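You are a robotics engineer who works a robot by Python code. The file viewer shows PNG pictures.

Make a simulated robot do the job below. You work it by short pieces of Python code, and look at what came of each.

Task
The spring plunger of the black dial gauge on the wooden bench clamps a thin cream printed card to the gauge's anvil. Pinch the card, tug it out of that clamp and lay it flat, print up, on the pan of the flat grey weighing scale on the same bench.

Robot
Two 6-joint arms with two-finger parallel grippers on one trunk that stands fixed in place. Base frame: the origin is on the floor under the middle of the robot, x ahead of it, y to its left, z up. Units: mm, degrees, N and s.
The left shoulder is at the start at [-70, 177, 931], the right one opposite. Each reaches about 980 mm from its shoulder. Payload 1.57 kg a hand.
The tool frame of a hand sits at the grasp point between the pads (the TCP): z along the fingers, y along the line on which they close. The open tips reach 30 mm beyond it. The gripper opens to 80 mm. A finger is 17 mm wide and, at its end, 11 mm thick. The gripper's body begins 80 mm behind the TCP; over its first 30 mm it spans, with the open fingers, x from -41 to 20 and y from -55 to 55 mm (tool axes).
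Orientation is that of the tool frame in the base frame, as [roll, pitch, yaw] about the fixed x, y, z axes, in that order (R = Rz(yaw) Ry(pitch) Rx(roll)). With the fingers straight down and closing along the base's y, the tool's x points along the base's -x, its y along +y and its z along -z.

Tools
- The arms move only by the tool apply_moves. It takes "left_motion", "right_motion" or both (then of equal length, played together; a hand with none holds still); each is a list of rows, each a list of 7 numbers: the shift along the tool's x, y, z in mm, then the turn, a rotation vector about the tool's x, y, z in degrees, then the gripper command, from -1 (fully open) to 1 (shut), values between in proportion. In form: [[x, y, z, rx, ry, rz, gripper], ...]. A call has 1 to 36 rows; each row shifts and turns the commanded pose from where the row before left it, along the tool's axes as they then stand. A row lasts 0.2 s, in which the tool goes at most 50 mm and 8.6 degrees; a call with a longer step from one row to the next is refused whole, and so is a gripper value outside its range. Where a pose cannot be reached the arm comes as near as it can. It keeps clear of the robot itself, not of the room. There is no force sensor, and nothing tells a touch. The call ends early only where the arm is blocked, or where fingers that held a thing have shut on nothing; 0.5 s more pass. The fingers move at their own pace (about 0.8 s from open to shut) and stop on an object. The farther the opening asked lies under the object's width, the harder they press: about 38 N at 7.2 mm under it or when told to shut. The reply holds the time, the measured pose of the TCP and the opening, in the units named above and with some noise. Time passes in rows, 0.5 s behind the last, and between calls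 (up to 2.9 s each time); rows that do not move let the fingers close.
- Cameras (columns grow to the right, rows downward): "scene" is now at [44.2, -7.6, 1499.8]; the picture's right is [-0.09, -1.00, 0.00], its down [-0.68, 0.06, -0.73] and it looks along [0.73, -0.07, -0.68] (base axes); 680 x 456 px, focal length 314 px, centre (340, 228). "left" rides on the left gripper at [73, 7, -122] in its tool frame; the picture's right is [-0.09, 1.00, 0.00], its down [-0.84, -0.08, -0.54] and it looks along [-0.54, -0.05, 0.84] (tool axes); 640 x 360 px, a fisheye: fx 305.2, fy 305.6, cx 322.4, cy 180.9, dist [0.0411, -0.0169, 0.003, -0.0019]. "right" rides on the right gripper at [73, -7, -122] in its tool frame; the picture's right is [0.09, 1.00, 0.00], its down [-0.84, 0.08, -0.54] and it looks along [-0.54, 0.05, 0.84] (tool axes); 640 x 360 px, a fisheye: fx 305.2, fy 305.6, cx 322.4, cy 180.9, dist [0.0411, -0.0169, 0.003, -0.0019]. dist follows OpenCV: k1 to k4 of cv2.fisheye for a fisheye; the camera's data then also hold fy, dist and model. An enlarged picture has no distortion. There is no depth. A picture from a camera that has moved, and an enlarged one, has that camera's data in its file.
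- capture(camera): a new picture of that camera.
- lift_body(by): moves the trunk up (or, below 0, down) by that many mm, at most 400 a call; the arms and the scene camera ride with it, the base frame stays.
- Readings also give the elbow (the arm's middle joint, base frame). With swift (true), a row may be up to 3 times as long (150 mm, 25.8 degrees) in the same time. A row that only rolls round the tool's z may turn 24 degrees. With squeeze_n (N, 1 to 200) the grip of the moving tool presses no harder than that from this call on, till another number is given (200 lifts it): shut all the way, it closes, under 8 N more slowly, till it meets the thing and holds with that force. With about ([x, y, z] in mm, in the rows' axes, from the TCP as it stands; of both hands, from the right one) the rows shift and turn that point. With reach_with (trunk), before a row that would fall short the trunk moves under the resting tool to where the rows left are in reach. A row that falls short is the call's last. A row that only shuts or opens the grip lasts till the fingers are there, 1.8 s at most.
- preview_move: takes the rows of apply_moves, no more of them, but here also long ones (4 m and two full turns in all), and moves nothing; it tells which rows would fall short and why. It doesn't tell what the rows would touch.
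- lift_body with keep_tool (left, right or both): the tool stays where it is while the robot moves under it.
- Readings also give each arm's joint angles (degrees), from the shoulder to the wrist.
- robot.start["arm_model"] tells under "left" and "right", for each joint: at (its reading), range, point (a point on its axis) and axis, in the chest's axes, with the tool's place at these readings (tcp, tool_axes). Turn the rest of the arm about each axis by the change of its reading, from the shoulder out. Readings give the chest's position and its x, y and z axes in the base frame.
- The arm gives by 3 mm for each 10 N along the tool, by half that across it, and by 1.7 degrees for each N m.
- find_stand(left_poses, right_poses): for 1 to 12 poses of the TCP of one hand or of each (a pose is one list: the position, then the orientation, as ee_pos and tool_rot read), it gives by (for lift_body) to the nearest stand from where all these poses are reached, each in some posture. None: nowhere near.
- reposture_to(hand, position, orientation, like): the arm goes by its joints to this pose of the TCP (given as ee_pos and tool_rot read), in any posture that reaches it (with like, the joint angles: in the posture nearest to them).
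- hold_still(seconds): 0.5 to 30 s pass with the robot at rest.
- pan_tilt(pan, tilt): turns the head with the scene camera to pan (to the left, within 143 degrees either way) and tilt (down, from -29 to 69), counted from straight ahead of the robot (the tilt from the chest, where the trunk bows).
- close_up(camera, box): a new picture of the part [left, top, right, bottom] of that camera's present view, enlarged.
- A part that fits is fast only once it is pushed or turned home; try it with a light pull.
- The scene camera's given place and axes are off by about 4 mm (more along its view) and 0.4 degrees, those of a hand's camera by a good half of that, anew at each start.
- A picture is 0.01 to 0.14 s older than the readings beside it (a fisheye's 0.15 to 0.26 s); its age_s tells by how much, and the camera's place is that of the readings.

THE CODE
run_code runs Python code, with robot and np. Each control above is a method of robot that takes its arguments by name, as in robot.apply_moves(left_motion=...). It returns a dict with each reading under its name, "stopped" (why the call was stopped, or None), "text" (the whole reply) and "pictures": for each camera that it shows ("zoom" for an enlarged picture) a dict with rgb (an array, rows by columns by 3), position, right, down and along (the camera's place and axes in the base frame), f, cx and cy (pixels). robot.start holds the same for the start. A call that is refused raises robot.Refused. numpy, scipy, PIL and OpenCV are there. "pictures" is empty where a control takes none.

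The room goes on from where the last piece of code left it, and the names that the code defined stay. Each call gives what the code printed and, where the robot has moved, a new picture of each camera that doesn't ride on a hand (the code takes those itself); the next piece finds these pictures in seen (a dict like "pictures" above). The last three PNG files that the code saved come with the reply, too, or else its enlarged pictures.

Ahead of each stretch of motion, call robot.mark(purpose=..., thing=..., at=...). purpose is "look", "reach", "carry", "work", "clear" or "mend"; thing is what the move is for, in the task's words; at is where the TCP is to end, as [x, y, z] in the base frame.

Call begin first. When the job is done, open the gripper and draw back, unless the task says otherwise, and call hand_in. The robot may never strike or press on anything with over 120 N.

Request:
begin()

```text
The code runs in /workdir/runs/start0.
time: 0.0
left_ee_pos: [414.2, 230.3, 1161.5]
left_tool_rot: [-180.0, 0.0, 180.0]
left_width: 80.2
left_joint angles: [7.7, 7.8, 0.0, 53.5, 1.4, 79.9, -7.8]
left_elbow: [33.4, 181.2, 1256.7]
right_ee_pos: [449.2, -196.1, 1197.1]
right_tool_rot: [179.9, 0.0, 180.0]
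right_width: 80.2
right_joint angles: [2.7, 24.0, 0.0, 35.8, 0.5, 79.8, -2.7]
right_elbow: [122.8, -182.4, 1215.3]
trunk travel left (down, up): [-215.0, 113.0]
chest position: [-99.5, 0.5, 935.9]
chest axes: [[0.9843, -0.0002, -0.1764], [0.0002, 1.0, 0.0], [0.1764, 0.0, 0.9843]]
head pan, tilt: [-5.2, 42.7]
at 0 s; pictures: scene
```

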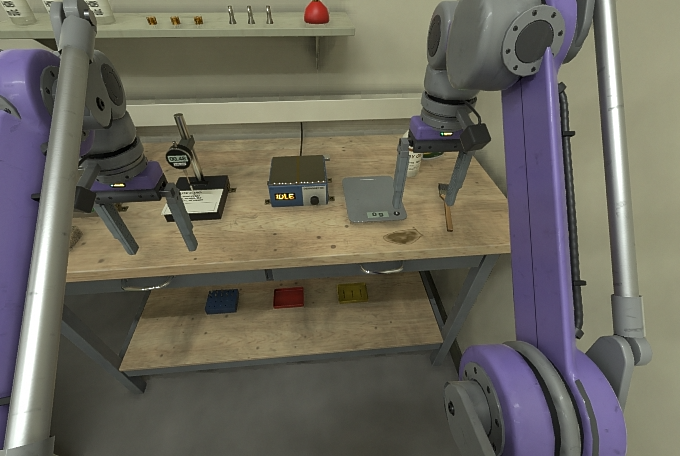

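```python
from PIL import Image
import json
print(robot.start.keys())
print(robot.start['arm_model'])
def sv(p,n): Image.fromarray(np.asarray(p['rgb']).astype('uint8')).save(n)
S0=robot.start['pictures']['scene']
print({k:v for k,v in S0.items() if k!='rgb'})
z1=robot.close_up(camera='scene',box=[140,105,260,235])['pictures']['zoom']; sv(z1,'z1.png')
print({k:v for k,v in z1.items() if k!='rgb'}, z1['rgb'].shape)
L0=robot.capture(camera='left')['pictures']['left']; sv(L0,'L0.png')
R0=robot.capture(camera='right')['pictures']['right']; sv(R0,'R0.png')
print({k:v for k,v in L0.items() if k!='rgb'})
```

```text
dict_keys(['stopped', 'text', 'time', 'left_ee_pos', 'left_tool_rot', 'left_width', 'left_joint angles', 'left_elbow', 'right_ee_pos', 'right_tool_rot', 'right_width', 'right_joint angles', 'right_elbow', 'trunk travel left (down, up)', 'chest position', 'chest axes', 'head pan, tilt', 'pictures', 'arm_model'])
{'left': {'at': [7.65, 7.82, 0.0, 53.48, 1.37, 79.93, -7.78], 'range': [[-129.0, 129.0], [-52.0, 84.0], [0.0, 0.0], [28.0, 167.0], [-164.0, 164.0], [-115.0, 115.0], [-172.0, 172.0]], 'point': [[30.0, 176.6, -161.9], [30.0, 176.6, 0.0], [43.9, 178.4, 102.0], [76.3, 182.8, 340.0], [328.6, 216.7, 528.5], [427.7, 230.0, 528.5], [439.2, 230.0, 464.5]], 'axis': [[0.0, 0.0, 1.0], [0.0, 0.0, 0.0], [0.0, 0.0, 0.0], [0.0, 0.0, 0.0], [-0.9911, -0.1332, 0.0], [-0.1331, 0.9908, -0.0239], [-0.1764, 0.0, 0.9843]], 'slides': [False, False, False, False, False, False, False], 'tcp': [466.5, 230.0, 312.0], 'tool_axes': [[-0.9843, 0.0002, -0.1764], [0.0002, 1.0, 0.0], [0.1764, 0.0, -0.9843]]}, 'right': {'at': [2.7, 24.03, 0.0, 35.84, 0.49, 79.83, -2.73], 'range': [[-129.0, 129.0], [-52.0, 84.0], [0.0, 0.0], [28.0, 167.0], [-164.0, 164.0], [-115.0, 115.0], [-172.0, 172.0]], 'point':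 [[30.0, -176.6, -161.9], [30.0, -176.6, 0.0], [71.9, -178.5, 94.0], [169.6, -183.1, 313.5], [354.9, -191.9, 570.3], [454.8, -196.6, 570.3], [466.3, -196.6, 506.3]], 'axis': [[0.0, 0.0, -1.0], [0.0, 0.0, 0.0], [0.0, 0.0, 0.0], [0.0, 0.0, 0.0], [0.9989, -0.0471, 0.0], [0.0471, 0.9989, 0.0085], [0.1768, 0.0, -0.9843]], 'slides': [False, False, False, False, False, False, False], 'tcp': [493.7, -196.6, 353.7], 'tool_axes': [[-0.9843, 0.0002, -0.1768], [0.0001, 1.0, 0.0001], [0.1768, 0.0, -0.9843]]}}
{'position': array([  44.2,   -7.6, 1499.8]), 'right': array([-0.0907, -0.9959,  0.    ]), 'down': array([-0.6754,  0.0615, -0.7349]), 'along': array([ 0.7319, -0.0666, -0.6782]), 'f': 314.1, 'cx': 340.0, 'cy': 228.0, 'age_s': 0.03}
{'position': array([  44.2,   -7.6, 1499.8]), 'right': array([-0.0907, -0.9959,  0.    ]), 'down': array([-0.6754,  0.0615, -0.7349]), 'along': array([ 0.7319, -0.0666, -0.6782]), 'f': 1101.9, 'cx': 831.1, 'cy': 431.4, 'age_s': 0.03} (456, 680, 3)
{'position': array([ 342.2,  236.1, 1282.2]), 'right': array([0.0926, 0.9957, 0.0018]), 'down': array([ 0.8364, -0.0788,  0.5424]), 'along': array([ 0.5403, -0.0487, -0.8401]), 'f': 305.2, 'cx': 322.4, 'cy': 180.9, 'fy': 305.6, 'dist': array([ 0.0411, -0.0169,  0.003 , -0.0019]), 'model': 'fisheye', 'age_s': 0.238}
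at 0 s; pictures: z1.png, L0.png, R0.png
```

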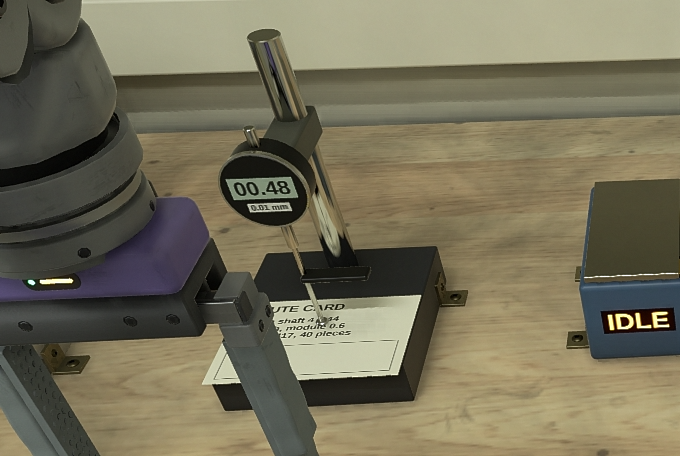

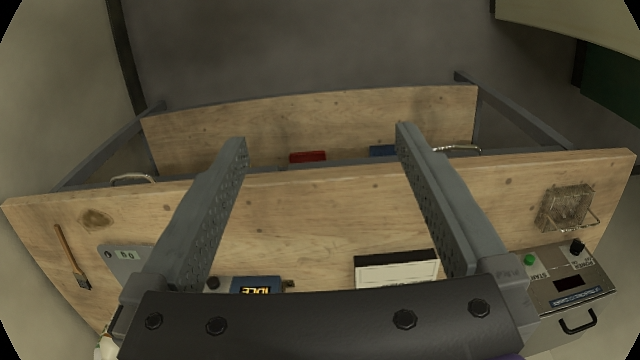

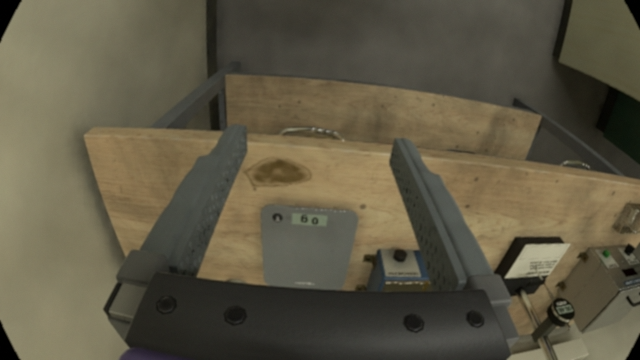

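```python
z2=robot.close_up(camera='scene',box=[150,170,240,230])['pictures']['zoom']; sv(z2,'z2.png')
z3=robot.close_up(camera='left',box=[340,230,470,303])['pictures']['zoom']; sv(z3,'z3.png')
z4=robot.close_up(camera='right',box=[480,220,620,340])['pictures']['zoom']; sv(z4,'z4.png')
for z in (z2,z3,z4): print({k:v for k,v in z.items() if k!='rgb'}, z['rgb'].shape)
```

```text
{'position': array([  44.2,   -7.6, 1499.8]), 'right': array([-0.0907, -0.9959,  0.    ]), 'down': array([-0.6754,  0.0615, -0.7349]), 'along': array([ 0.7319, -0.0666, -0.6782]), 'f': 2373.5, 'cx': 1435.6, 'cy': 439.6, 'age_s': 0.03} (456, 680, 3)
{'position': array([ 342.2,  236.1, 1282.2]), 'right': array([0.0926, 0.9957, 0.0018]), 'down': array([ 0.8364, -0.0788,  0.5424]), 'along': array([ 0.5403, -0.0487, -0.8401]), 'f': 1303.5, 'cx': -75.9, 'cy': -81.7, 'age_s': 0.238} (640, 640, 3)
{'position': array([ 375.5, -202. , 1319.9]), 'right': array([-9.150e-02,  9.958e-01,  9.000e-04]), 'down': array([0.8368, 0.0765, 0.542 ]), 'along': array([ 0.5397,  0.0504, -0.8404]), 'f': 595.4, 'cx': -336.1, 'cy': 17.6, 'age_s': 0.206} (640, 640, 3)
at 0 s; pictures: z2.png, z3.png, z4.png
```

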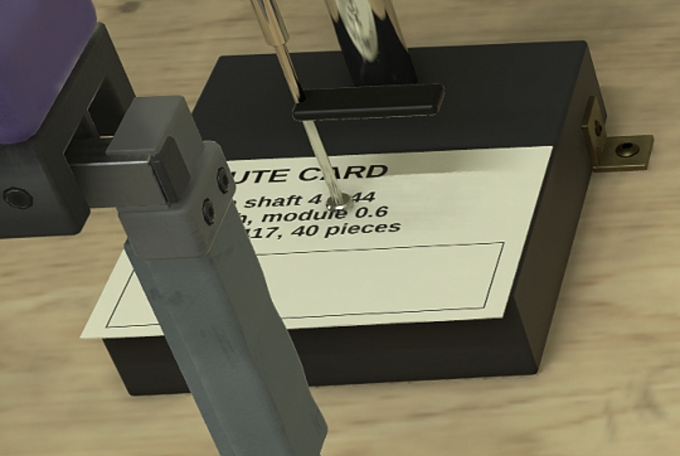

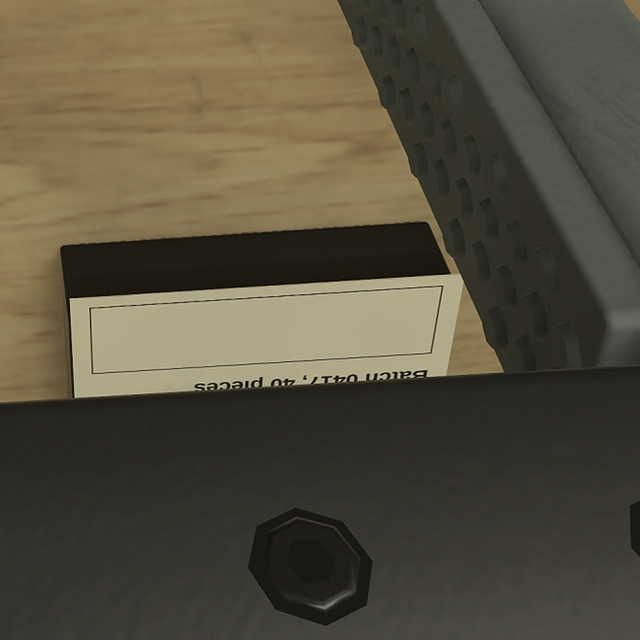

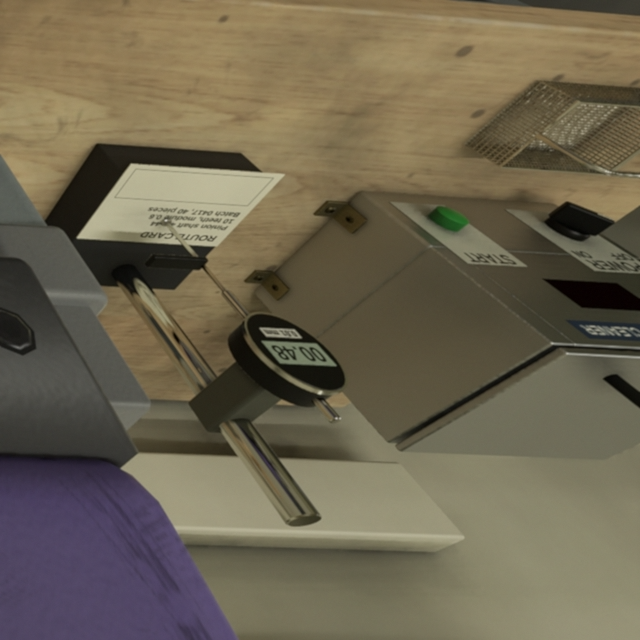

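```python
import cv2
from scipy.spatial.transform import Rotation as Ro
np.set_printoptions(precision=1,suppress=True)
def ray(p,u,v):
    if p.get('model')=='fisheye':
        K=np.array([[p['f'],0,p['cx']],[0,p['fy'],p['cy']],[0,0,1.]])
        x,y=cv2.fisheye.undistortPoints(np.array([[[u,v]]],float),K,np.array(p['dist'],float))[0,0]
    else: x=(u-p['cx'])/p['f']; y=(v-p['cy'])/p['f']
    d=x*np.array(p['right'])+y*np.array(p['down'])+np.array(p['along'])
    return np.array(p['position'],float),d/np.linalg.norm(d)
def tri(*obs):
    A=np.zeros((3,3));b=np.zeros(3);rs=[ray(*o) for o in obs]
    for o,d in rs:
        M=np.eye(3)-np.outer(d,d);A+=M;b+=M@o
    X=np.linalg.solve(A,b)
    return X,np.array([np.linalg.norm(np.cross(X-o,d)) for o,d in rs])
def onz(p,u,v,z):
    o,d=ray(p,u,v);return o+d*(z-o[2])/d[2]
def proj(p,X):
    d=np.array(X,float)-p['position'];c=np.array([d@p['right'],d@p['down'],d@p['along']])
    if p.get('model')=='fisheye':
        K=np.array([[p['f'],0,p['cx']],[0,p['fy'],p['cy']],[0,0,1.]])
        return cv2.fisheye.projectPoints(c.reshape(1,1,3),np.zeros(3),np.zeros(3),K,np.array(p['dist'],float))[0][0,0]
    return np.array([p['cx']+p['f']*c[0]/c[2],p['cy']+p['f']*c[1]/c[2]])
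print('FR',tri((z2,503,317),(z3,70,298),(z4,131,163)))
print('FL',tri((z2,80,337),(z3,462,274),(z4,284,174)))
print('BR',tri((z2,553,146),(z4,76,239)))
print('base FRb',tri((z2,537,374),(z3,61,247),(z4,97,144)))
print('base FLb',tri((z2,130,396),(z3,428,222),(z4,240,153)))
print('plunger',tri((z2,338,203),(z4,167,222)))
z5=robot.close_up(camera='scene',box=[325,165,425,232])['pictures']['zoom']; sv(z5,'z5.png')
z6=robot.close_up(camera='right',box=[245,185,375,300])['pictures']['zoom']; sv(z6,'z6.png')
z7=robot.close_up(camera='scene',box=[240,115,480,275])['pictures']['zoom']; sv(z7,'z7.png')
```

```text
FR (array([739.2, 261.6, 941.3]), array([10.1,  5.6,  5.4]))
FL (array([743.3, 412.6, 938.8]), array([10.6,  6.9,  4.9]))
BR (array([872.5, 281.4, 922.1]), array([4., 4.]))
base FRb (array([753.3, 261.5, 902.3]), array([10.3,  5.9,  5.2]))
base FLb (array([758. , 414.5, 897.6]), array([10.5,  6.7,  4.9]))
plunger (array([833.4, 356.6, 926.6]), array([4.6, 4.6]))
at 0 s; pictures: z5.png, z6.png, z7.png
```

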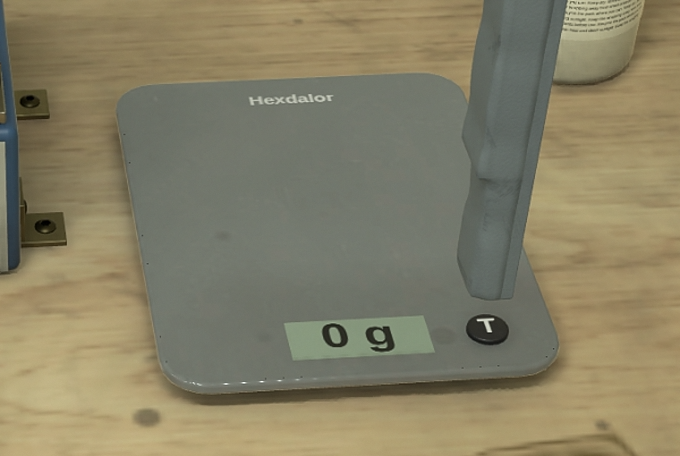

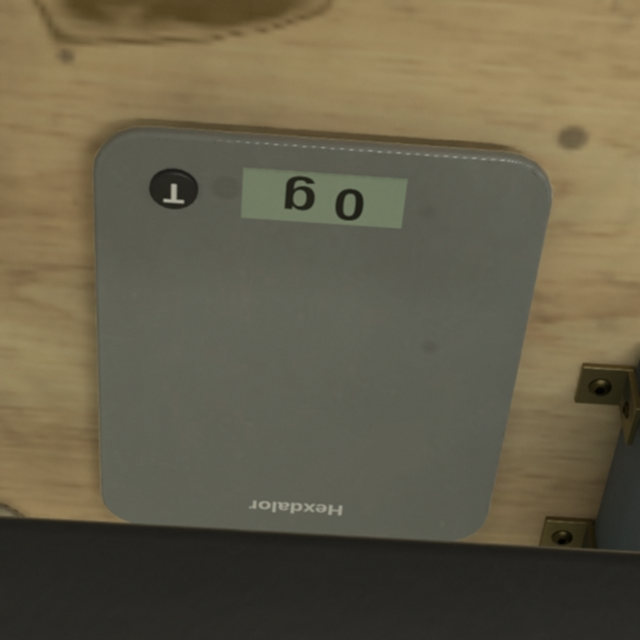

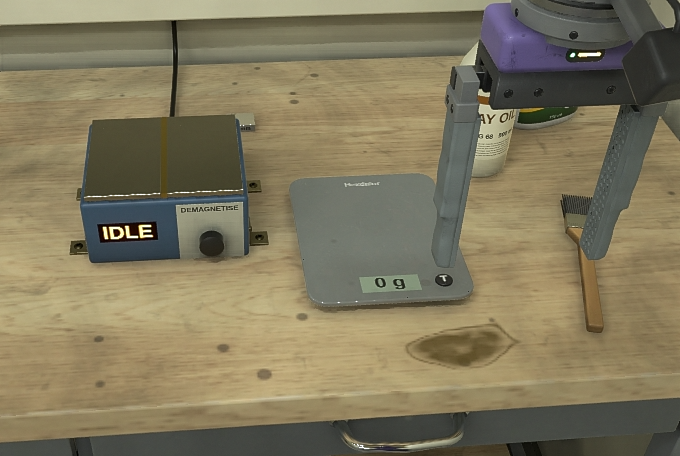

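```python
def cu(cam,box): return robot.close_up(camera=cam,box=[int(b) for b in box])['pictures']['zoom']
def projN(p,X):
    d=X-p['position'];c=np.stack([d@p['right'],d@p['down'],d@p['along']],-1)
    return p['cx']+p['f']*c[...,0]/c[...,2],p['cy']+p['f']*c[...,1]/c[...,2]
tiles={'scene':[], 'left':[], 'right':[]}
for u in range(60,520,110):
    for v in (130,205):
        tiles['scene'].append(cu('scene',[u,v,u+120,v+80]))
for u in range(20,600,95):
    for v in (140,220):
        tiles['left'].append(cu('left',[u,v,min(u+105,640),v+100]))
for u in range(80,600,95):
    for v in (120,210):
        tiles['right'].append(cu('right',[u,v,min(u+105,640),v+100]))
xs=np.arange(1100,500,-1.);ys=np.arange(800,-600,-1.)
def ortho(ts,z):
    G=np.stack(list(np.meshgrid(xs,ys,indexing='ij'))+[np.full((len(xs),len(ys)),z)],-1)
    out=np.zeros(G.shape,np.uint8)
    for p in ts:
        u,v=projN(p,G);h,w=p['rgb'].shape[:2]
        m=(u>1)&(u<w-2)&(v>1)&(v<h-2)
        im=cv2.remap(cv2.GaussianBlur(np.asarray(p['rgb']).astype('uint8'),(0,0),0.8),u.astype('float32'),v.astype('float32'),cv2.INTER_LINEAR)
        out[m]=im[m]
    return out
O={k:ortho(t,895.) for k,t in tiles.items()}
for k in O: Image.fromarray(O[k]).save('o_'+k+'.png')
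```

```text
at 0 s; pictures: o_scene.png, o_left.png, o_right.png
```

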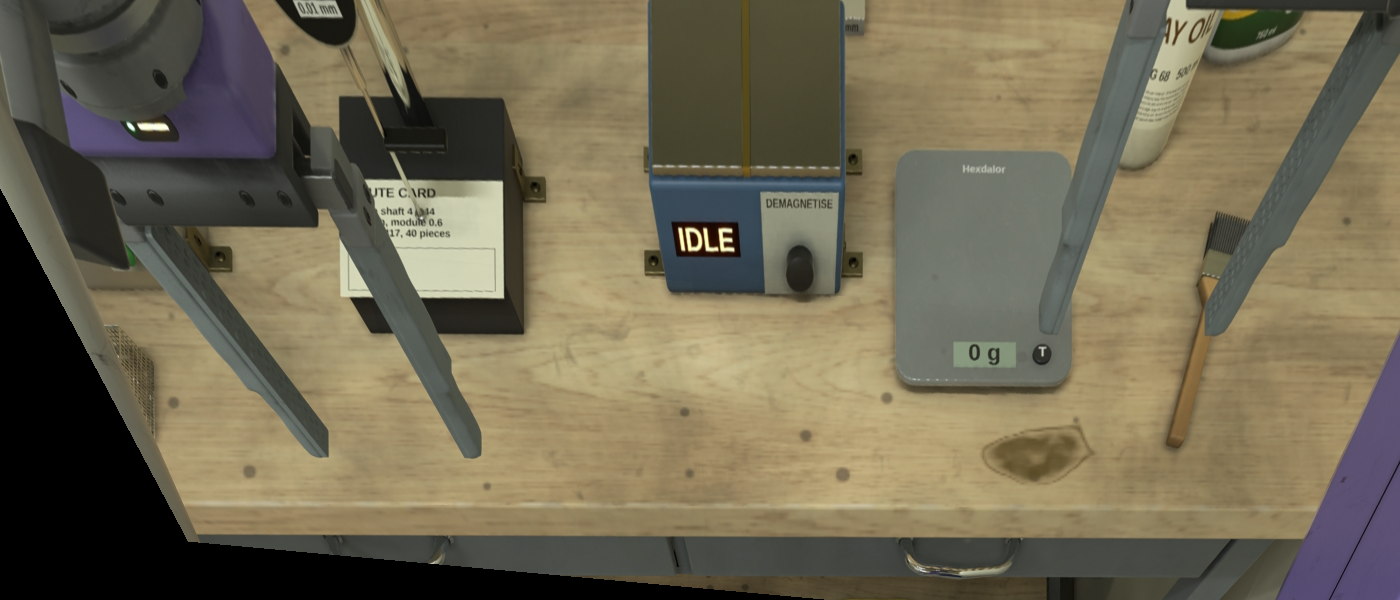

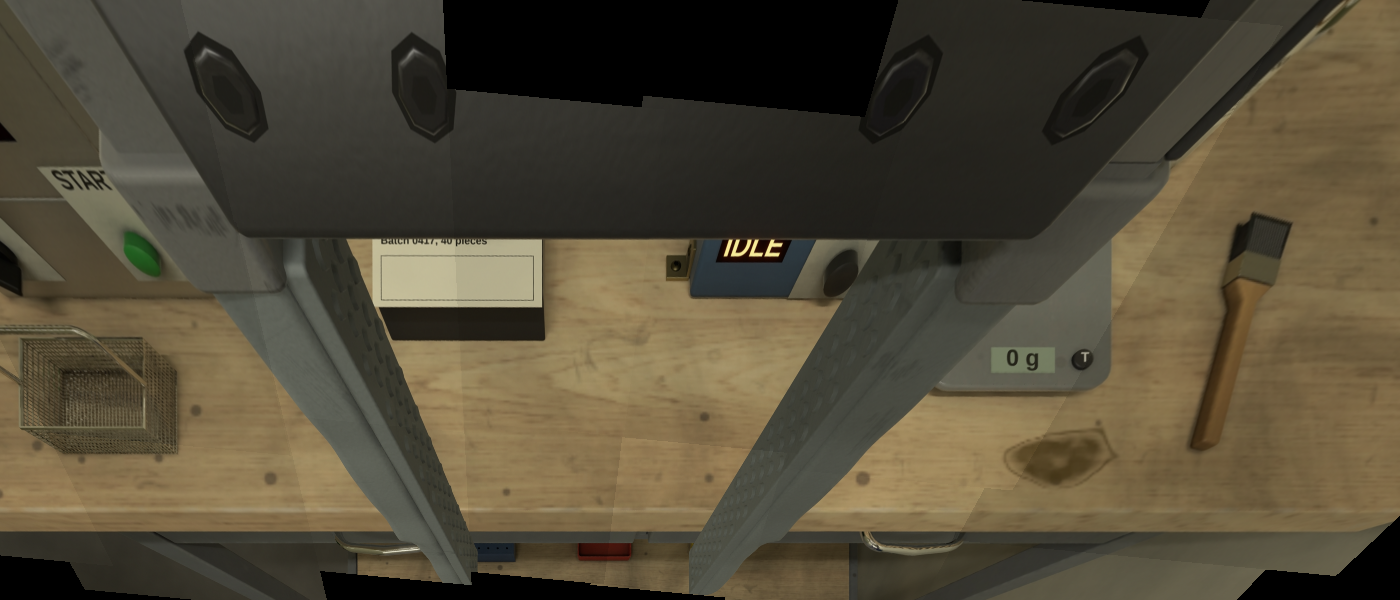

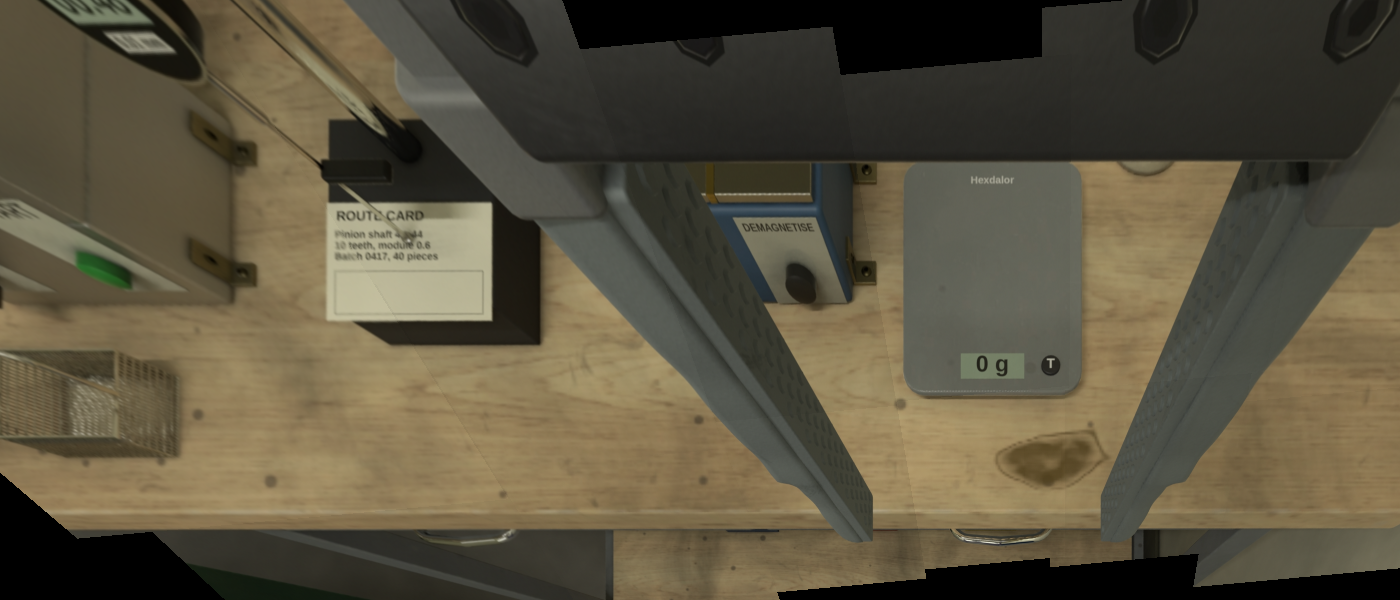

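```python
from scipy.optimize import least_squares
C0={'scene':S0['position'],'left':L0['position'],'right':R0['position']}
pts={ # name:(plane, scene,left,right)
'A':('t',(173,402),(196,410),(198,414)),'B':('t',(249,471),(270,478),(271,481)),'C':('t',(487,486),(506,492),(503,494)),
'D':('t',(684,412),(704,417),(698,420)),'E':('t',(689,473),(709,478),(703,481)),'F':('t',(843,474),(863,479),None),
'G':('t',(887,398),None,(900,404)),'H':('t',(1077,420),(1099,423),(1090,425)),
'baseFR':('t',(524,334),(545,340),(540,345)),'baseFL':('t',(370,332),(392,339),(390,344)),
'cFR':('c',(503,298),(542,307),(492,320)),'cFL':('c',(341,296),None,(326,320)),'cBR':('c',(503,181),None,(491,203)),
'iFR':('c',(495,291),(533,300),(483,314)),'iBR':('c',(495,249),(533,256),(483,271)),'iFL':('c',(349,290),(381,300),(335,313)),'iBL':('c',None,(381,256),(335,270)),
'baseBL':('c',(339,97),None,(329,120)),
'd1':('s',(954,342),(992,347),(961,353)),'d2':('s',(1016,342),(1055,347),(1024,353)),'d3':('s',(1016,367),(1055,373),(1024,378)),'d4':('s',(953,367),(991,373),(961,378)),
'spot':('s',(935,277),None,(942,288)),'hex':('s',(983,169),None,(992,180)),
's1':('b',(653,261),(676,266),None),'s2':('b',(854,262),None,(866,271)),'s3':('b',(854,159),None,(866,170)),'s4':('b',(220,256),None,(242,273))}
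cams=['scene','left','right'];pl=['t','c','s','b'];names=list(pts)
def res(x):
    r=[];cp=x[:18].reshape(3,6);zz=dict(zip(pl,x[18:22]));P=x[22:].reshape(-1,2)
    for n,p in zip(names,P):
        X=np.r_[p,zz[pts[n][0]]]
        for i,c in enumerate(cams):
            o=pts[n][1+i]
            if o is None: continue
            d=np.array([1100-o[1],800-o[0],895.])-C0[c]
            d=Ro.from_rotvec(np.radians(cp[i,3:])).apply(d);o0=C0[c]+cp[i,:3]
            r+=list(((o0+d*(X[2]-o0[2])/d[2])-X)[:2]/0.7)
    for i in range(3):
        s=1 if i==0 else .6
        r+=list(cp[i,:3]/(4*s))+list(cp[i,3:]/(.4*s))
    return np.array(r)
x0=np.r_[np.zeros(18),895,935,910,898,np.array([[1100-(pts[n][3] or pts[n][2])[1],800-(pts[n][3] or pts[n][2])[0]] for n in names]).ravel()]
s=least_squares(res,x0);x=s.x
np.set_printoptions(precision=2)
print(s.cost,len(s.fun)-len(x));print(x[:18].reshape(3,6));print(dict(zip(pl,x[18:22].round(1))))
cov=np.linalg.inv(s.jac.T@s.jac);print(np.sqrt(np.diag(cov))[18:24])
for n,p in zip(names,x[22:].reshape(-1,2)): print(n,p)
cp=x[:18].reshape(3,6);ZZ=dict(zip(pl,x[18:22]))
def oc(c,o,z):
    i=cams.index(c);d=np.array([1100-o[1],800-o[0],895.])-C0[c]
    d=Ro.from_rotvec(np.radians(cp[i,3:])).apply(d);o0=C0[c]+cp[i,:3];return o0+d*(z-o0[2])/d[2]
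print('edge',oc('scene',(500,505),ZZ['t']),oc('left',(500,511),ZZ['t']),oc('right',(500,513),ZZ['t']),oc('right',(1000,513),ZZ['t']))
print('scale',[oc('scene',o,ZZ['s']) for o in [(896,270),(1072,350),(983,151),(983,381),(1041,355)]])
print('plunger',oc('scene',(420,217),ZZ['c']),oc('right',(408,239),ZZ['c']))
print('basket',oc('left',(178,452),ZZ['t']),'cleaner',oc('right',(232,302),ZZ['t']))
```

```text
14.440979875719243 84
[[ 2.09 -4.22  1.13 -0.6   0.33 -0.27]
 [ 0.6   0.73 -0.81 -0.04  0.11  0.04]
 [-1.35  0.79  0.4   0.17 -0.09  0.04]]
{'t': np.float64(902.7), 'c': np.float64(942.8), 's': np.float64(920.4), 'b': np.float64(907.0)}
[3.41 3.23 3.41 3.6  3.7  4.78]
A [681.32 595.8 ]
B [615.02 523.31]
C [601.76 292.97]
D [674.89 100.04]
E [615.17  95.18]
F [614.98 -55.58]
G [690.09 -99.33]
H [ 669.5  -286.54]
baseFR [749.54 255.84]
baseFL [750.47 404.98]
cFR [735.33 256.06]
cFL [735.73 403.79]
cBR [840.5  256.28]
iFR [741.24 263.78]
iBR [779.48 263.72]
iFL [741.49 396.22]
iBL [780.1  396.47]
baseBL [914.92 402.81]
d1 [ 724.76 -161.31]
d2 [ 724.9 -220.5]
d3 [ 701.06 -220.51]
d4 [ 700.92 -160.69]
spot [ 786.16 -143.13]
hex [ 888.49 -189.81]
s1 [816.35 128.65]
s2 [816.92 -67.02]
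s3 [916.08 -67.17]
s4 [816.81 544.96]
edge [583.32 280.39 902.73] [583.05 299.16 902.73] [583.16 295.64 902.73] [ 582.82 -197.85  902.73]
scale [array([ 792.27, -105.85,  920.42]), array([ 717.7 , -274.41,  920.42]), array([ 905.74, -189.48,  920.42]), array([ 687.61, -188.81,  920.42]), array([ 712.72, -244.58,  920.42])]
plunger [807.52 331.17 942.82] [808.21 331.09 942.82]
basket [640.19 613.35 902.73] cleaner [792.31 562.33 902.73]
at 0 s; pictures: none, as the robot has not moved
```

```python
g1=cu('scene',[380,70,510,220]);sv(g1,'g1.png')
g2=cu('scene',[60,120,210,260]);sv(g2,'g2.png')
g3=cu('scene',[390,0,600,160]);sv(g3,'g3.png')
```

```text
at 0 s; pictures: g1.png, g2.png, g3.png
```

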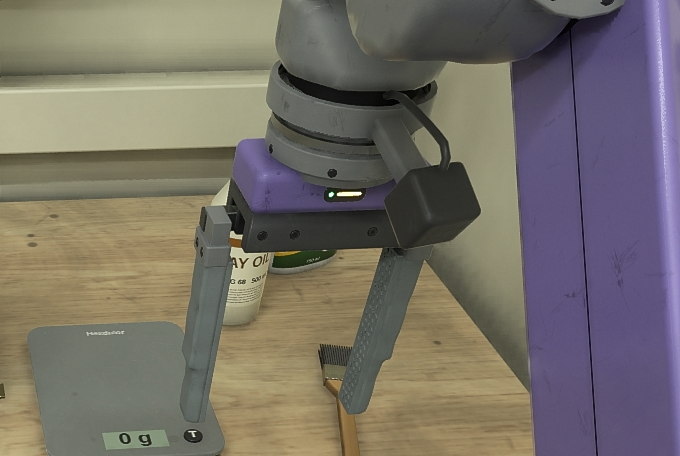

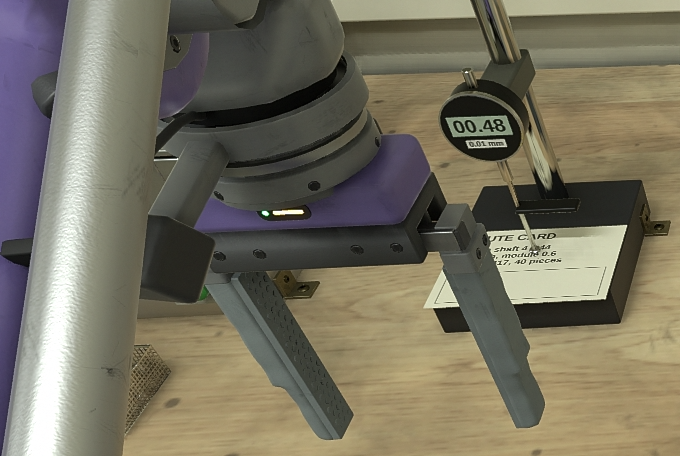

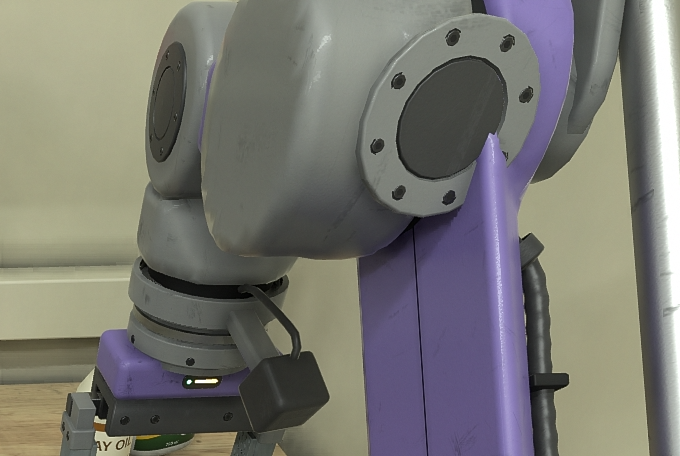

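```python
def Rof(rot): return Ro.from_euler('xyz',rot,degrees=True).as_matrix()
st=robot.start
def fixS(p):
    q=dict(p);Rr=Ro.from_rotvec(np.radians(cp[0,3:]))
    q['position']=p['position']+cp[0,:3]
    for k in('right','down','along'): q[k]=Rr.apply(p[k])
    return q
RL=Rof(st['left_tool_rot']);PL=np.array(st['left_ee_pos']);RR=Rof(st['right_tool_rot']);PR=np.array(st['right_ee_pos'])
X,e=tri((L0,143,292),(fixS(g2),421,258));print('rail corner',RL.T@(X-PL),e)
X,e=tri((R0,487,290),(fixS(g1),243,250));print('rail corner R',RR.T@(X-PR),e)
X,e=tri((L0,245,137),(fixS(g2),515,428));print('tip',RL.T@(X-PL),e)
X,e=tri((L0,398,121),(fixS(g2),340,438));print('tip',RL.T@(X-PL),e)
for uv in[(143,292),(499,272)]:
    print(RL.T@(onz(L0,*uv,PL[2]+80)-PL))
def Rt(pitch,yaw=0):
    B=np.array([[0,0,1.],[-1,0,0],[0,-1,0]])  # x=-Y, y=-Z, z=+X
    return Ro.from_euler('z',yaw,degrees=True).as_matrix()@Ro.from_euler('y',pitch,degrees=True).as_matrix()@B
def g_of(w): return float(np.clip(1-w/40.,-1,1))
def rows_of(P0,R0_,poses):
    rows=[];P=np.array(P0,float);R=R0_
    for p,r,g in poses:
        rows.append([*map(float,R.T@(p-P)),*map(float,np.degrees(Ro.from_matrix(R.T@r).as_rotvec())),float(g)]);P=np.array(p,float);R=r
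    return rows
def slerp(Ra,Rb,t): return Ra@Ro.from_rotvec(t*Ro.from_matrix(Ra.T@Rb).as_rotvec()).as_matrix()
def bez(P,t):
    P=[np.array(p,float) for p in P]
    while len(P)>1: P=[a+(b-a)*t for a,b in zip(P,P[1:])]
    return P[0]
def ease(n,a=.2):
    t=(np.arange(n)+.5)/n;v=np.minimum(1,np.minimum(t,1-t)/a);return np.cumsum(v)/v.sum()
Rg=Rt(10);tip_pre=np.array([705,330,948.]);Ppre=tip_pre-30*Rg[:,2]
print(Ppre,np.degrees(Ro.from_matrix(RL.T@Rg).magnitude()))
poses=[(bez([PL,PL+[90,50,-30],Ppre+[-110,0,35],Ppre],t),slerp(RL,Rg,t),g_of(80-58*min(1,t*1.5))) for t in ease(22)]
rows=rows_of(PL,RL,poses)
print(np.array(rows))
print(robot.preview_move(left_motion=rows)['text'])
for p,r,g in poses:
    c=np.array([[a,b,z] for a in(-41,20) for b in(-55,55) for z in(-80,-110)]+[[a,b,z] for a in(55,100) for b in(-15,30) for z in(-100,-150)]+[[a,b,30] for a in(-9,9) for b in(-(1-g)*20-11,(1-g)*20+11)])@r.T+p
    m=c[:,0]>570
    print(p,c[m,2].min() if m.any() else None, 'wrist',p-220*r[:,2])
```

```text
rail corner [ 20.71 -41.26 -83.63] [0.43 0.43]
rail corner R [ 17.77  41.45 -80.93] [0.07 0.07]
tip [  9.51 -41.35  27.27] [0.72 0.72]
tip [10.15 40.1  27.34] [0.32 0.32]
[ 16.48 -45.4  -80.  ]
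[ 16.67  42.3  -80.  ]
[675.46 330.   953.21] 114.40449733788563
[[ -1.74   0.97   0.59   0.4   -0.4   -0.48  -0.99]
 [ -5.18   2.87   1.96   1.2   -1.2   -1.43  -0.94]
 [ -8.53   4.65   3.88   1.99  -1.99  -2.38  -0.87]
 [-11.7    6.25   6.65   2.79  -2.79  -3.33  -0.78]
 [-14.21   7.55  10.21   3.51  -3.51  -4.18  -0.65]
 [-13.54   7.34  12.05   3.51  -3.51  -4.18  -0.53]
 [-12.8    7.3   13.6    3.51  -3.51  -4.18  -0.41]
 [-12.02   7.36  14.88   3.51  -3.51  -4.18  -0.28]
 [-11.24   7.47  15.89   3.51  -3.51  -4.18  -0.16]
 [-10.48   7.6   16.66   3.51  -3.51  -4.18  -0.04]
 [ -9.76   7.67  17.23   3.51  -3.51  -4.18   0.09]
 [ -9.06   7.66  17.62   3.51  -3.51  -4.18   0.21]
 [ -8.38   7.53  17.9    3.51  -3.51  -4.18   0.33]
 [ -7.7    7.25  18.08   3.51  -3.51  -4.18   0.45]
 [ -6.97   6.8   18.22   3.51  -3.51  -4.18   0.45]
 [ -6.16   6.18  18.36   3.51  -3.51  -4.18   0.45]
 [ -5.22   5.41  18.52   3.51  -3.51  -4.18   0.45]
 [ -4.1    4.49  18.74   3.51  -3.51  -4.18   0.45]
 [ -2.23   2.92  15.1    2.79  -2.79  -3.33   0.45]
 [ -0.92   1.74  10.92   1.99  -1.99  -2.38   0.45]
 [ -0.24   0.92   6.6    1.2   -1.2   -1.43   0.45]
 [ -0.02   0.3    2.21   0.4   -0.4   -0.48   0.45]]
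every row is in reach
[ 415.94  231.27 1160.91] None wrist [ 414.4   232.79 1380.9 ]
[ 421.1   234.16 1158.96] None wrist [ 414.88  240.18 1378.79]
[ 429.58  238.99 1155.18] None wrist [ 415.33  252.22 1374.32]
[ 441.2   245.7  1148.85] None wrist [ 415.27  268.4  1366.14]
[ 455.46  254.04 1139.34] None wrist [ 414.28  287.49 1352.85]
[ 469.4   262.23 1128.33] None wrist [ 412.51  305.02 1336.5 ]
[ 483.11  270.2  1116.06] None wrist [ 410.26  320.8  1317.39]
[ 496.67  277.91 1102.78] None wrist [ 407.82  334.69 1295.86]
[ 510.17  285.3  1088.71] None wrist [ 405.47  346.55 1272.25]
[ 523.7   292.31 1074.12] None wrist [ 403.5   356.27 1246.93]
[ 537.33  298.9  1059.23] 1057.8891057559035 wrist [ 402.2   363.76 1220.27]
[ 551.15  305.   1044.29] 1039.6231373294072 wrist [ 401.84  368.96 1192.67]
[ 565.26  310.57 1029.55] 990.6726094384941 wrist [ 402.69  371.82 1164.54]
[ 579.72  315.55 1015.25] 978.9503794886094 wrist [ 405.    372.32 1136.28]
[ 594.64  319.88 1001.62] 966.4421347276177 wrist [ 409.01  370.47 1108.32]
[610.08 323.51 988.92] 955.0880671337322 wrist [ 414.95  366.3  1081.09]
[626.14 326.39 977.38] 945.1132455016274 wrist [ 423.03  359.84 1055.01]
[642.9  328.47 967.24] 936.7399769432525 wrist [ 433.42  351.17 1030.51]
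[656.8  329.51 960.35] 931.3694304847802 wrist [ 443.46  342.74 1012.44]
[667.05 329.9  956.13] 917.8369048309504 wrist [ 451.64  335.92 1000.43]
[673.34 329.99 953.9 ] 914.1072898652361 wrist [456.96 331.52 993.61]
[675.46 330.   953.21] 912.9368731276909 wrist [458.8  330.   991.41]
at 0 s; pictures: scene
```

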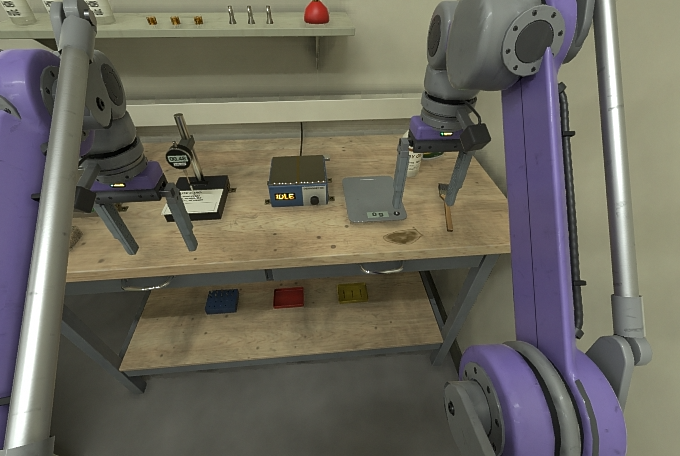

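```python
CH=np.array(st['chest axes']).T;CP=np.array(st['chest position'])
def wj(p,r):
    w=CH.T@(p-220*r[:,2]-CP);a=np.arctan2(w[1]-176.6,w[0]-30)
    M=Ro.from_euler('z',-a).as_matrix()@CH.T@r
    z=M[:,2];j6=np.arccos(z[0]);j5=np.arctan2(-z[1],-z[2])
    x0=Ro.from_euler('x',-j5).apply([-np.sin(j6),0,-np.cos(j6)]);j7=-np.arctan2(np.cross(x0,M[:,0])@z,x0@M[:,0])
    return np.degrees([a,j5,j6,j7])
print(wj(PL,RL))
Rg=Rt(8);tip_pre=np.array([712,330,947.]);Ppre=tip_pre-30*Rg[:,2]
poses=[(bez([PL,PL+[90,50,-30],Ppre+[-110,0,35],Ppre],t),slerp(RL,Rg,t),g_of(80-58*min(1,t*1.5))) for t in ease(20)]
for p,r,g in poses[::2]: print(wj(p,r))
def tp(tip,r): return np.array(tip,float)-30*r[:,2]
for pit in (25,35,45):
    r2=Rt(pit)
    way=poses[3::4]+[(tp([747,330,942],Rg),Rg,1),(tp([690,330,943],Rg),Rg,1),(tp([630,300,990],Rt(12)),Rt(12),1),(tp([640,150,1020],Rt(pit-5)),Rt(pit-5),1),(tp([660,0,1030],r2),r2,1),(tp([720,-150,1030],r2),r2,1),(tp([790,-190,1000],r2),r2,1),(tp([775,-190,932],r2),r2,1),(tp([700,-190,980],r2),r2,1)]
    print(pit,robot.preview_move(left_motion=rows_of(PL,RL,way))['text'])
    print(np.array([wj(p,r) for p,r,g in way[5:]]))
```

```text
[ 7.65  1.37 79.93 -7.76]
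[ 8.07  2.01 79.52 -7.72]
[11.34  7.25 76.38 -7.45]
[16.64 17.4  71.04 -6.73]
[20.93 28.34 65.65 -5.33]
[23.66 39.04 59.84 -3.14]
[24.75 49.35 52.91 -0.38]
[24.18 59.41 44.38  2.33]
[22.06 70.13 34.11  3.71]
[18.85 83.67 23.22  0.7 ]
[16.76 95.59 17.33 -5.93]
25 left hand would fall short: row 11, 12, 13 (row 11: the arm would meet the other arm; short by 24.0 mm and 0.0 degrees; another posture of the arm reaches the last pose; with reach_with the robot looks for a place from which the rows are in reach)
[[ 15.49  98.05  15.63  -7.75]
 [ 17.15  97.3   17.27  -6.97]
 [ 16.01  83.35  16.11   6.39]
 [ -3.54 -19.64  10.46 109.95]
 [-21.07 -53.63  25.59 146.41]
 [-32.24 -63.6   35.17 157.91]
 [-31.77 -63.29  34.74 157.54]
 [-31.89 -63.37  34.85 157.63]
 [-35.87 -65.67  38.44 160.5 ]]
35 left hand would fall short: row 11, 12, 13, 14 (row 11: the arm would meet the other arm; short by 24.0 mm and 0.0 degrees; the last pose is in reach with the trunk moved by 50.0 mm; with reach_with the robot looks for a place from which the rows are in reach)
[[ 15.49  98.05  15.63  -7.75]
 [ 17.15  97.3   17.27  -6.97]
 [ 16.01  83.35  16.11   6.39]
 [ -3.45  -9.5   20.13 100.1 ]
 [-20.47 -37.09  31.78 131.64]
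 [-31.52 -48.48  39.33 145.6 ]
 [-31.14 -48.17  39.05 145.2 ]
 [-31.25 -48.27  39.13 145.32]
 [-35.09 -51.17  42.06 149.13]]
45 left hand would fall short: row 11, 12, 13, 14 (row 11: the arm would meet the other arm; short by 20.0 mm and 0.0 degrees; the last pose is in reach with the trunk moved by 100.0 mm; with reach_with the robot looks for a place from which the rows are in reach)
[[ 15.49  98.05  15.63  -7.75]
 [ 17.15  97.3   17.27  -6.97]
 [ 16.01  83.35  16.11   6.39]
 [ -3.31  -5.77  30.01  96.66]
 [-19.65 -25.79  39.38 122.01]
 [-30.51 -36.11  45.01 135.9 ]
 [-30.26 -35.91  44.86 135.61]
 [-30.37 -36.    44.92 135.74]
 [-34.   -38.79  47.13 139.75]]
at 0 s; pictures: scene
```

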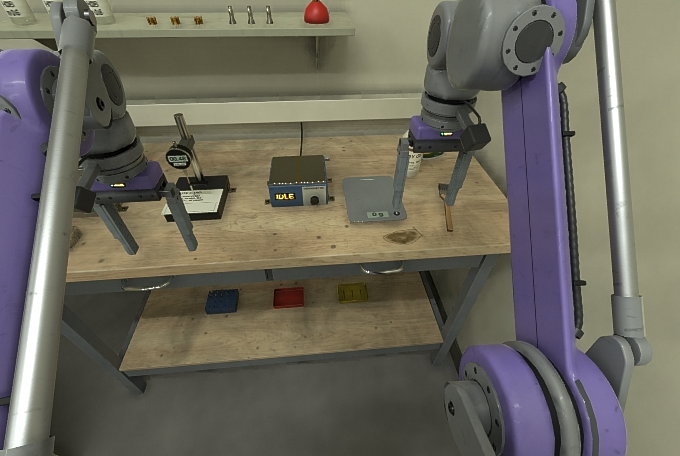

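```python
robot.mark(purpose='reach',thing='cream printed card',at=[float(v) for v in tp([747,330,942.5],Rg)])
r=robot.apply_moves(left_motion=rows_of(PL,RL,poses));print(r['text'])
last=r;cmdP,cmdR=poses[-1][0],poses[-1][1]
L1=robot.capture(camera='left')['pictures']['left'];sv(L1,'L1.png')
a1=cu('left',[220,70,420,270]);sv(a1,'a1.png')
a2=cu('scene',[130,170,245,247]);sv(a2,'a2.png')
r1=r
```

```text
time: 4.4
left_ee_pos: [682.7, 329.7, 950.7]
left_tool_rot: [-97.9, -0.2, -90.0]
left_width: 22.1
left_joint angles: [16.5, 28.8, 0.0, 119.7, 97.4, 16.7, -7.0]
left_elbow: [137.7, 222.2, 1198.3]
right_ee_pos: [449.2, -196.0, 1197.1]
right_tool_rot: [179.9, 0.0, 180.0]
right_width: 80.2
right_joint angles: [2.7, 24.0, 0.0, 35.9, 0.5, 79.8, -2.7]
right_elbow: [122.8, -182.4, 1215.3]
left joints allow a turn about the tool's z of: [160.0, -180.0]
trunk travel left (down, up): [-215.0, 113.0]
chest position: [-99.5, 0.5, 936.0]
chest axes: [[0.9843, 0.0, -0.1765], [0.0, 1.0, 0.0], [0.1765, 0.0, 0.9843]]
head pan, tilt: [-5.2, 42.7]
at 4 s; pictures: scene, L1.png, a1.png, a2.png
```

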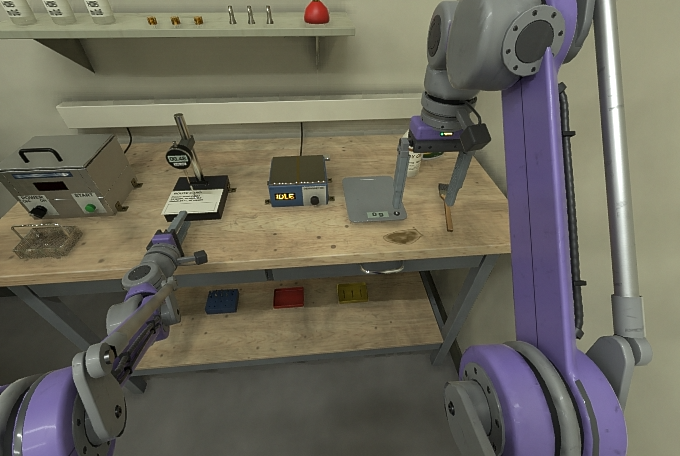

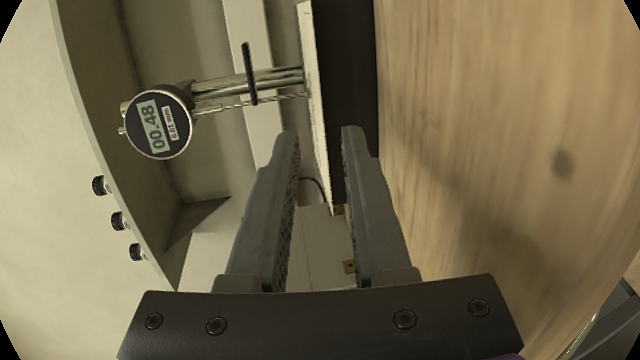

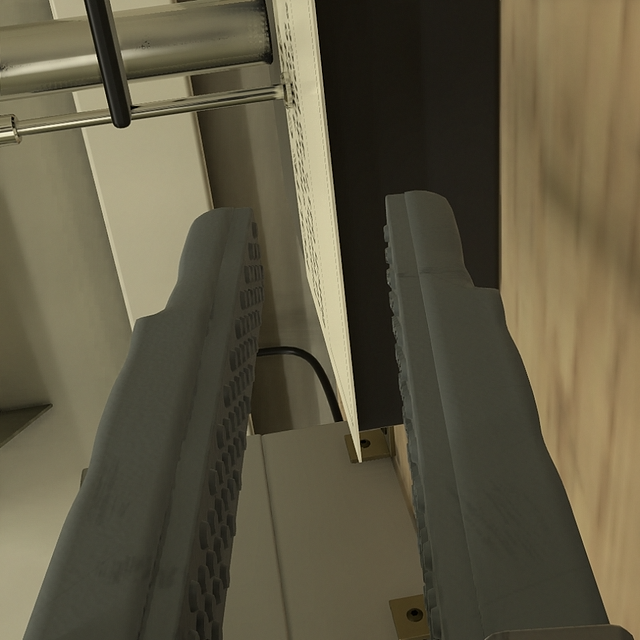

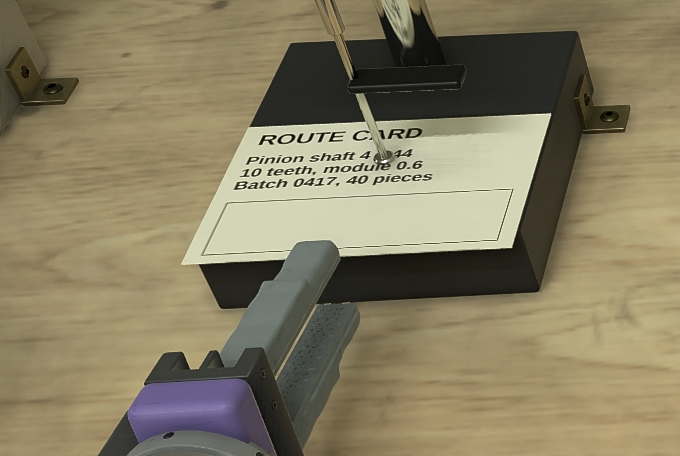

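```python
b1=cu('left',[270,0,390,110]);sv(b1,'b1.png')
b2=cu('left',[295,170,365,235]);sv(b2,'b2.png')
b3=cu('left',[270,85,380,175]);sv(b3,'b3.png')
def fixL(p,R):
    q=dict(p);Rr=Ro.from_rotvec(np.radians(R@RL.T@cp[1,3:]))
    q['position']=p['position']+R@RL.T@cp[1,:3]
    for k in('right','down','along'): q[k]=Rr.apply(p[k])
    return q
def ony(p,u,v,y):
    o,d=ray(p,u,v);return o+d*(y-o[1])/d[1]
def onx(p,u,v,x):
    o,d=ray(p,u,v);return o+d*(x-o[0])/d[0]
R1=Rof(r1['left_tool_rot']);P1=np.array(r1['left_ee_pos'])
for A in (a1,fixL(a1,R1)):
    print(A['position'])
    print('FL',tri((A,361,462),(fixS(a2),181,265)),ony(A,361,462,403.8))
    print('plunger',tri((A,290,93),(fixS(a2),383,159)),ony(A,290,93,331))
    print('baseFLtop',ony(A,358,429,405))
    print('base bottom',onx(A,500,100,750),onx(A,500,250,750))
    print('edge',onx(A,316,0,735.5),onx(A,335,200,735.5))
    print('tips',ony(A,250,207,P1[1]-8.5),ony(A,386,195,P1[1]-8.5),[R1.T@(ony(A,*uv,P1[1]-8.5)-P1) for uv in [(250,207),(386,195),(446,196),(200,214)]])
print('knot',onz(L1,562,164,902.7),tri((fixL(L1,R1),562,164),(fixL(L0,RL),*proj(L0,[1100-492,800-506,895]))))
```

```text
[561.  257.7 960.9]
FL (array([737.52, 404.33, 941.02]), array([0.62, 0.62])) [737.81 403.8  941.18]
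plunger (array([807.62, 330.12, 943.58]), array([0.44, 0.44])) [812.16 331.   943.17]
baseFLtop [753.02 405.   939.47]
base bottom [750.   320.34 902.42] [750.   356.47 902.  ]
edge [735.5  292.34 941.88] [735.5  331.8  941.82]
tips [712.76 321.2  959.6 ] [709.56 321.2  935.52] [array([  8.53, -12.92,  28.56]), array([ 8.45, 11.37, 28.69]), array([ 8.41, 21.68, 25.98]), array([  8.56, -21.8 ,  27.34])]
[561.7  258.3  960.06]
FL (array([738.76, 404.95, 940.1 ]), array([0.73, 0.73])) [738.48 403.8  940.35]
plunger (array([808.59, 330.42, 942.86]), array([0.57, 0.57])) [812.58 331.   942.46]
baseFLtop [753.71 405.   938.65]
base bottom [750.   320.25 901.92] [750.   356.19 901.49]
edge [735.5  292.45 941.22] [735.5  331.7  941.12]
tips [712.81 321.2  958.82] [709.68 321.2  934.85] [array([  8.53, -12.15,  28.71]), array([ 8.44, 12.02, 28.91]), array([ 8.41, 22.28, 26.22]), array([  8.56, -20.97,  27.48])]
knot [602.62 289.7  902.7 ] (array([608.83, 294.73, 893.27]), array([0.61, 0.61]))
at 4 s; pictures: b1.png, b2.png, b3.png
```

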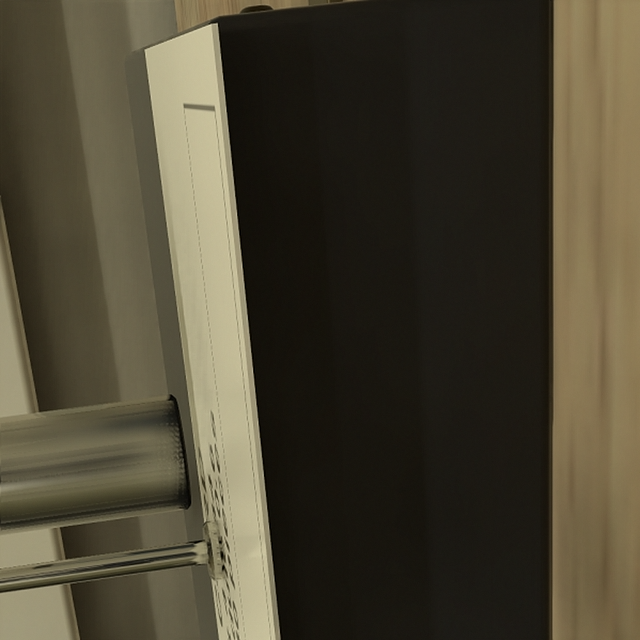

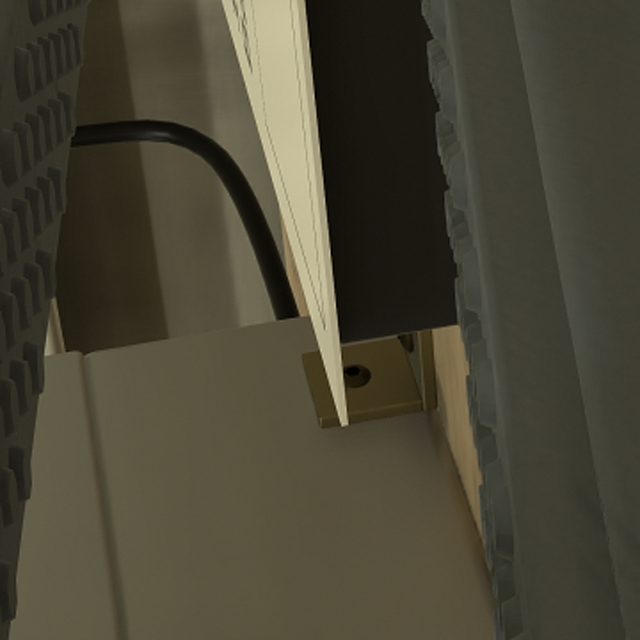

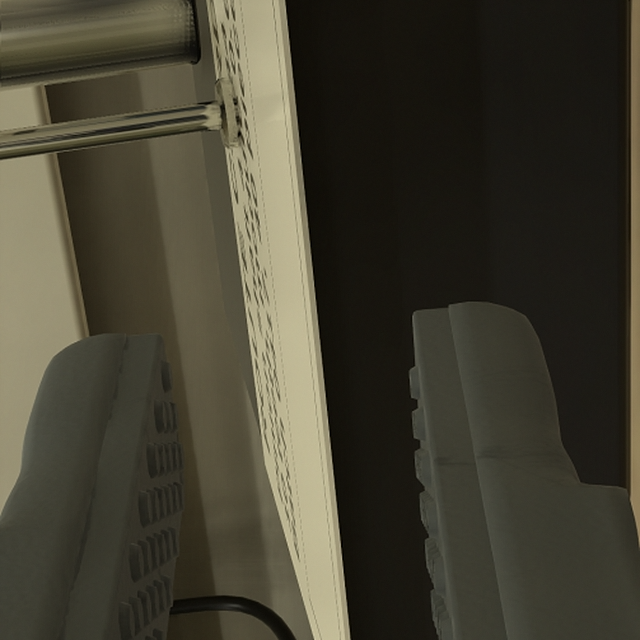

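```python
for f in (lambda p:p, lambda p:fixL(p,R1)):
    FR=onx(f(b1),217,23,737);BR=onx(f(b1),145,50,842);FL=ony(f(b2),345,426,FR[1]+148)
    print(FR,BR,FL,ony(f(b2),345,341,FR[1]+149),ony(f(b2),455,325,FR[1]+149))
print(onz(fixS(a2),181,265,941.3),onz(fixS(a2),513,248,941.3),onz(fixS(a2),551,114,941.3),onz(fixS(a2),540,292,901),onz(fixS(a2),221,309,901))
S1=fixS(seen['scene'])
print('wall',onz(S1,455,340,0),onz(S1,463,352,0),'table right',onz(S1,510,200,901),onz(S1,480,165,901))
print('bottle',onz(S1,412,177,901))
```

```text
[737.   254.9  942.36] [842.   255.86 943.58] [736.58 402.9  941.41] [750.91 403.9  939.03] [750.67 403.9  927.82]
[737.   255.17 941.72] [842.   255.93 942.98] [737.57 403.17 940.55] [751.95 404.17 938.17] [751.73 404.17 926.95]
[736.6  404.47 941.3 ] [736.5  256.06 941.3 ] [842.15 256.91 941.3 ] [751.37 256.11 901.  ] [751.41 405.26 901.  ]
wall [ 766.62 -685.66    0.  ] [ 701.91 -702.37    0.  ] table right [ 770.12 -622.02  901.  ] [ 975.97 -614.21  901.  ]
bottle [ 919.93 -348.58  901.  ]
at 4 s; pictures: none, as the robot has not moved
```

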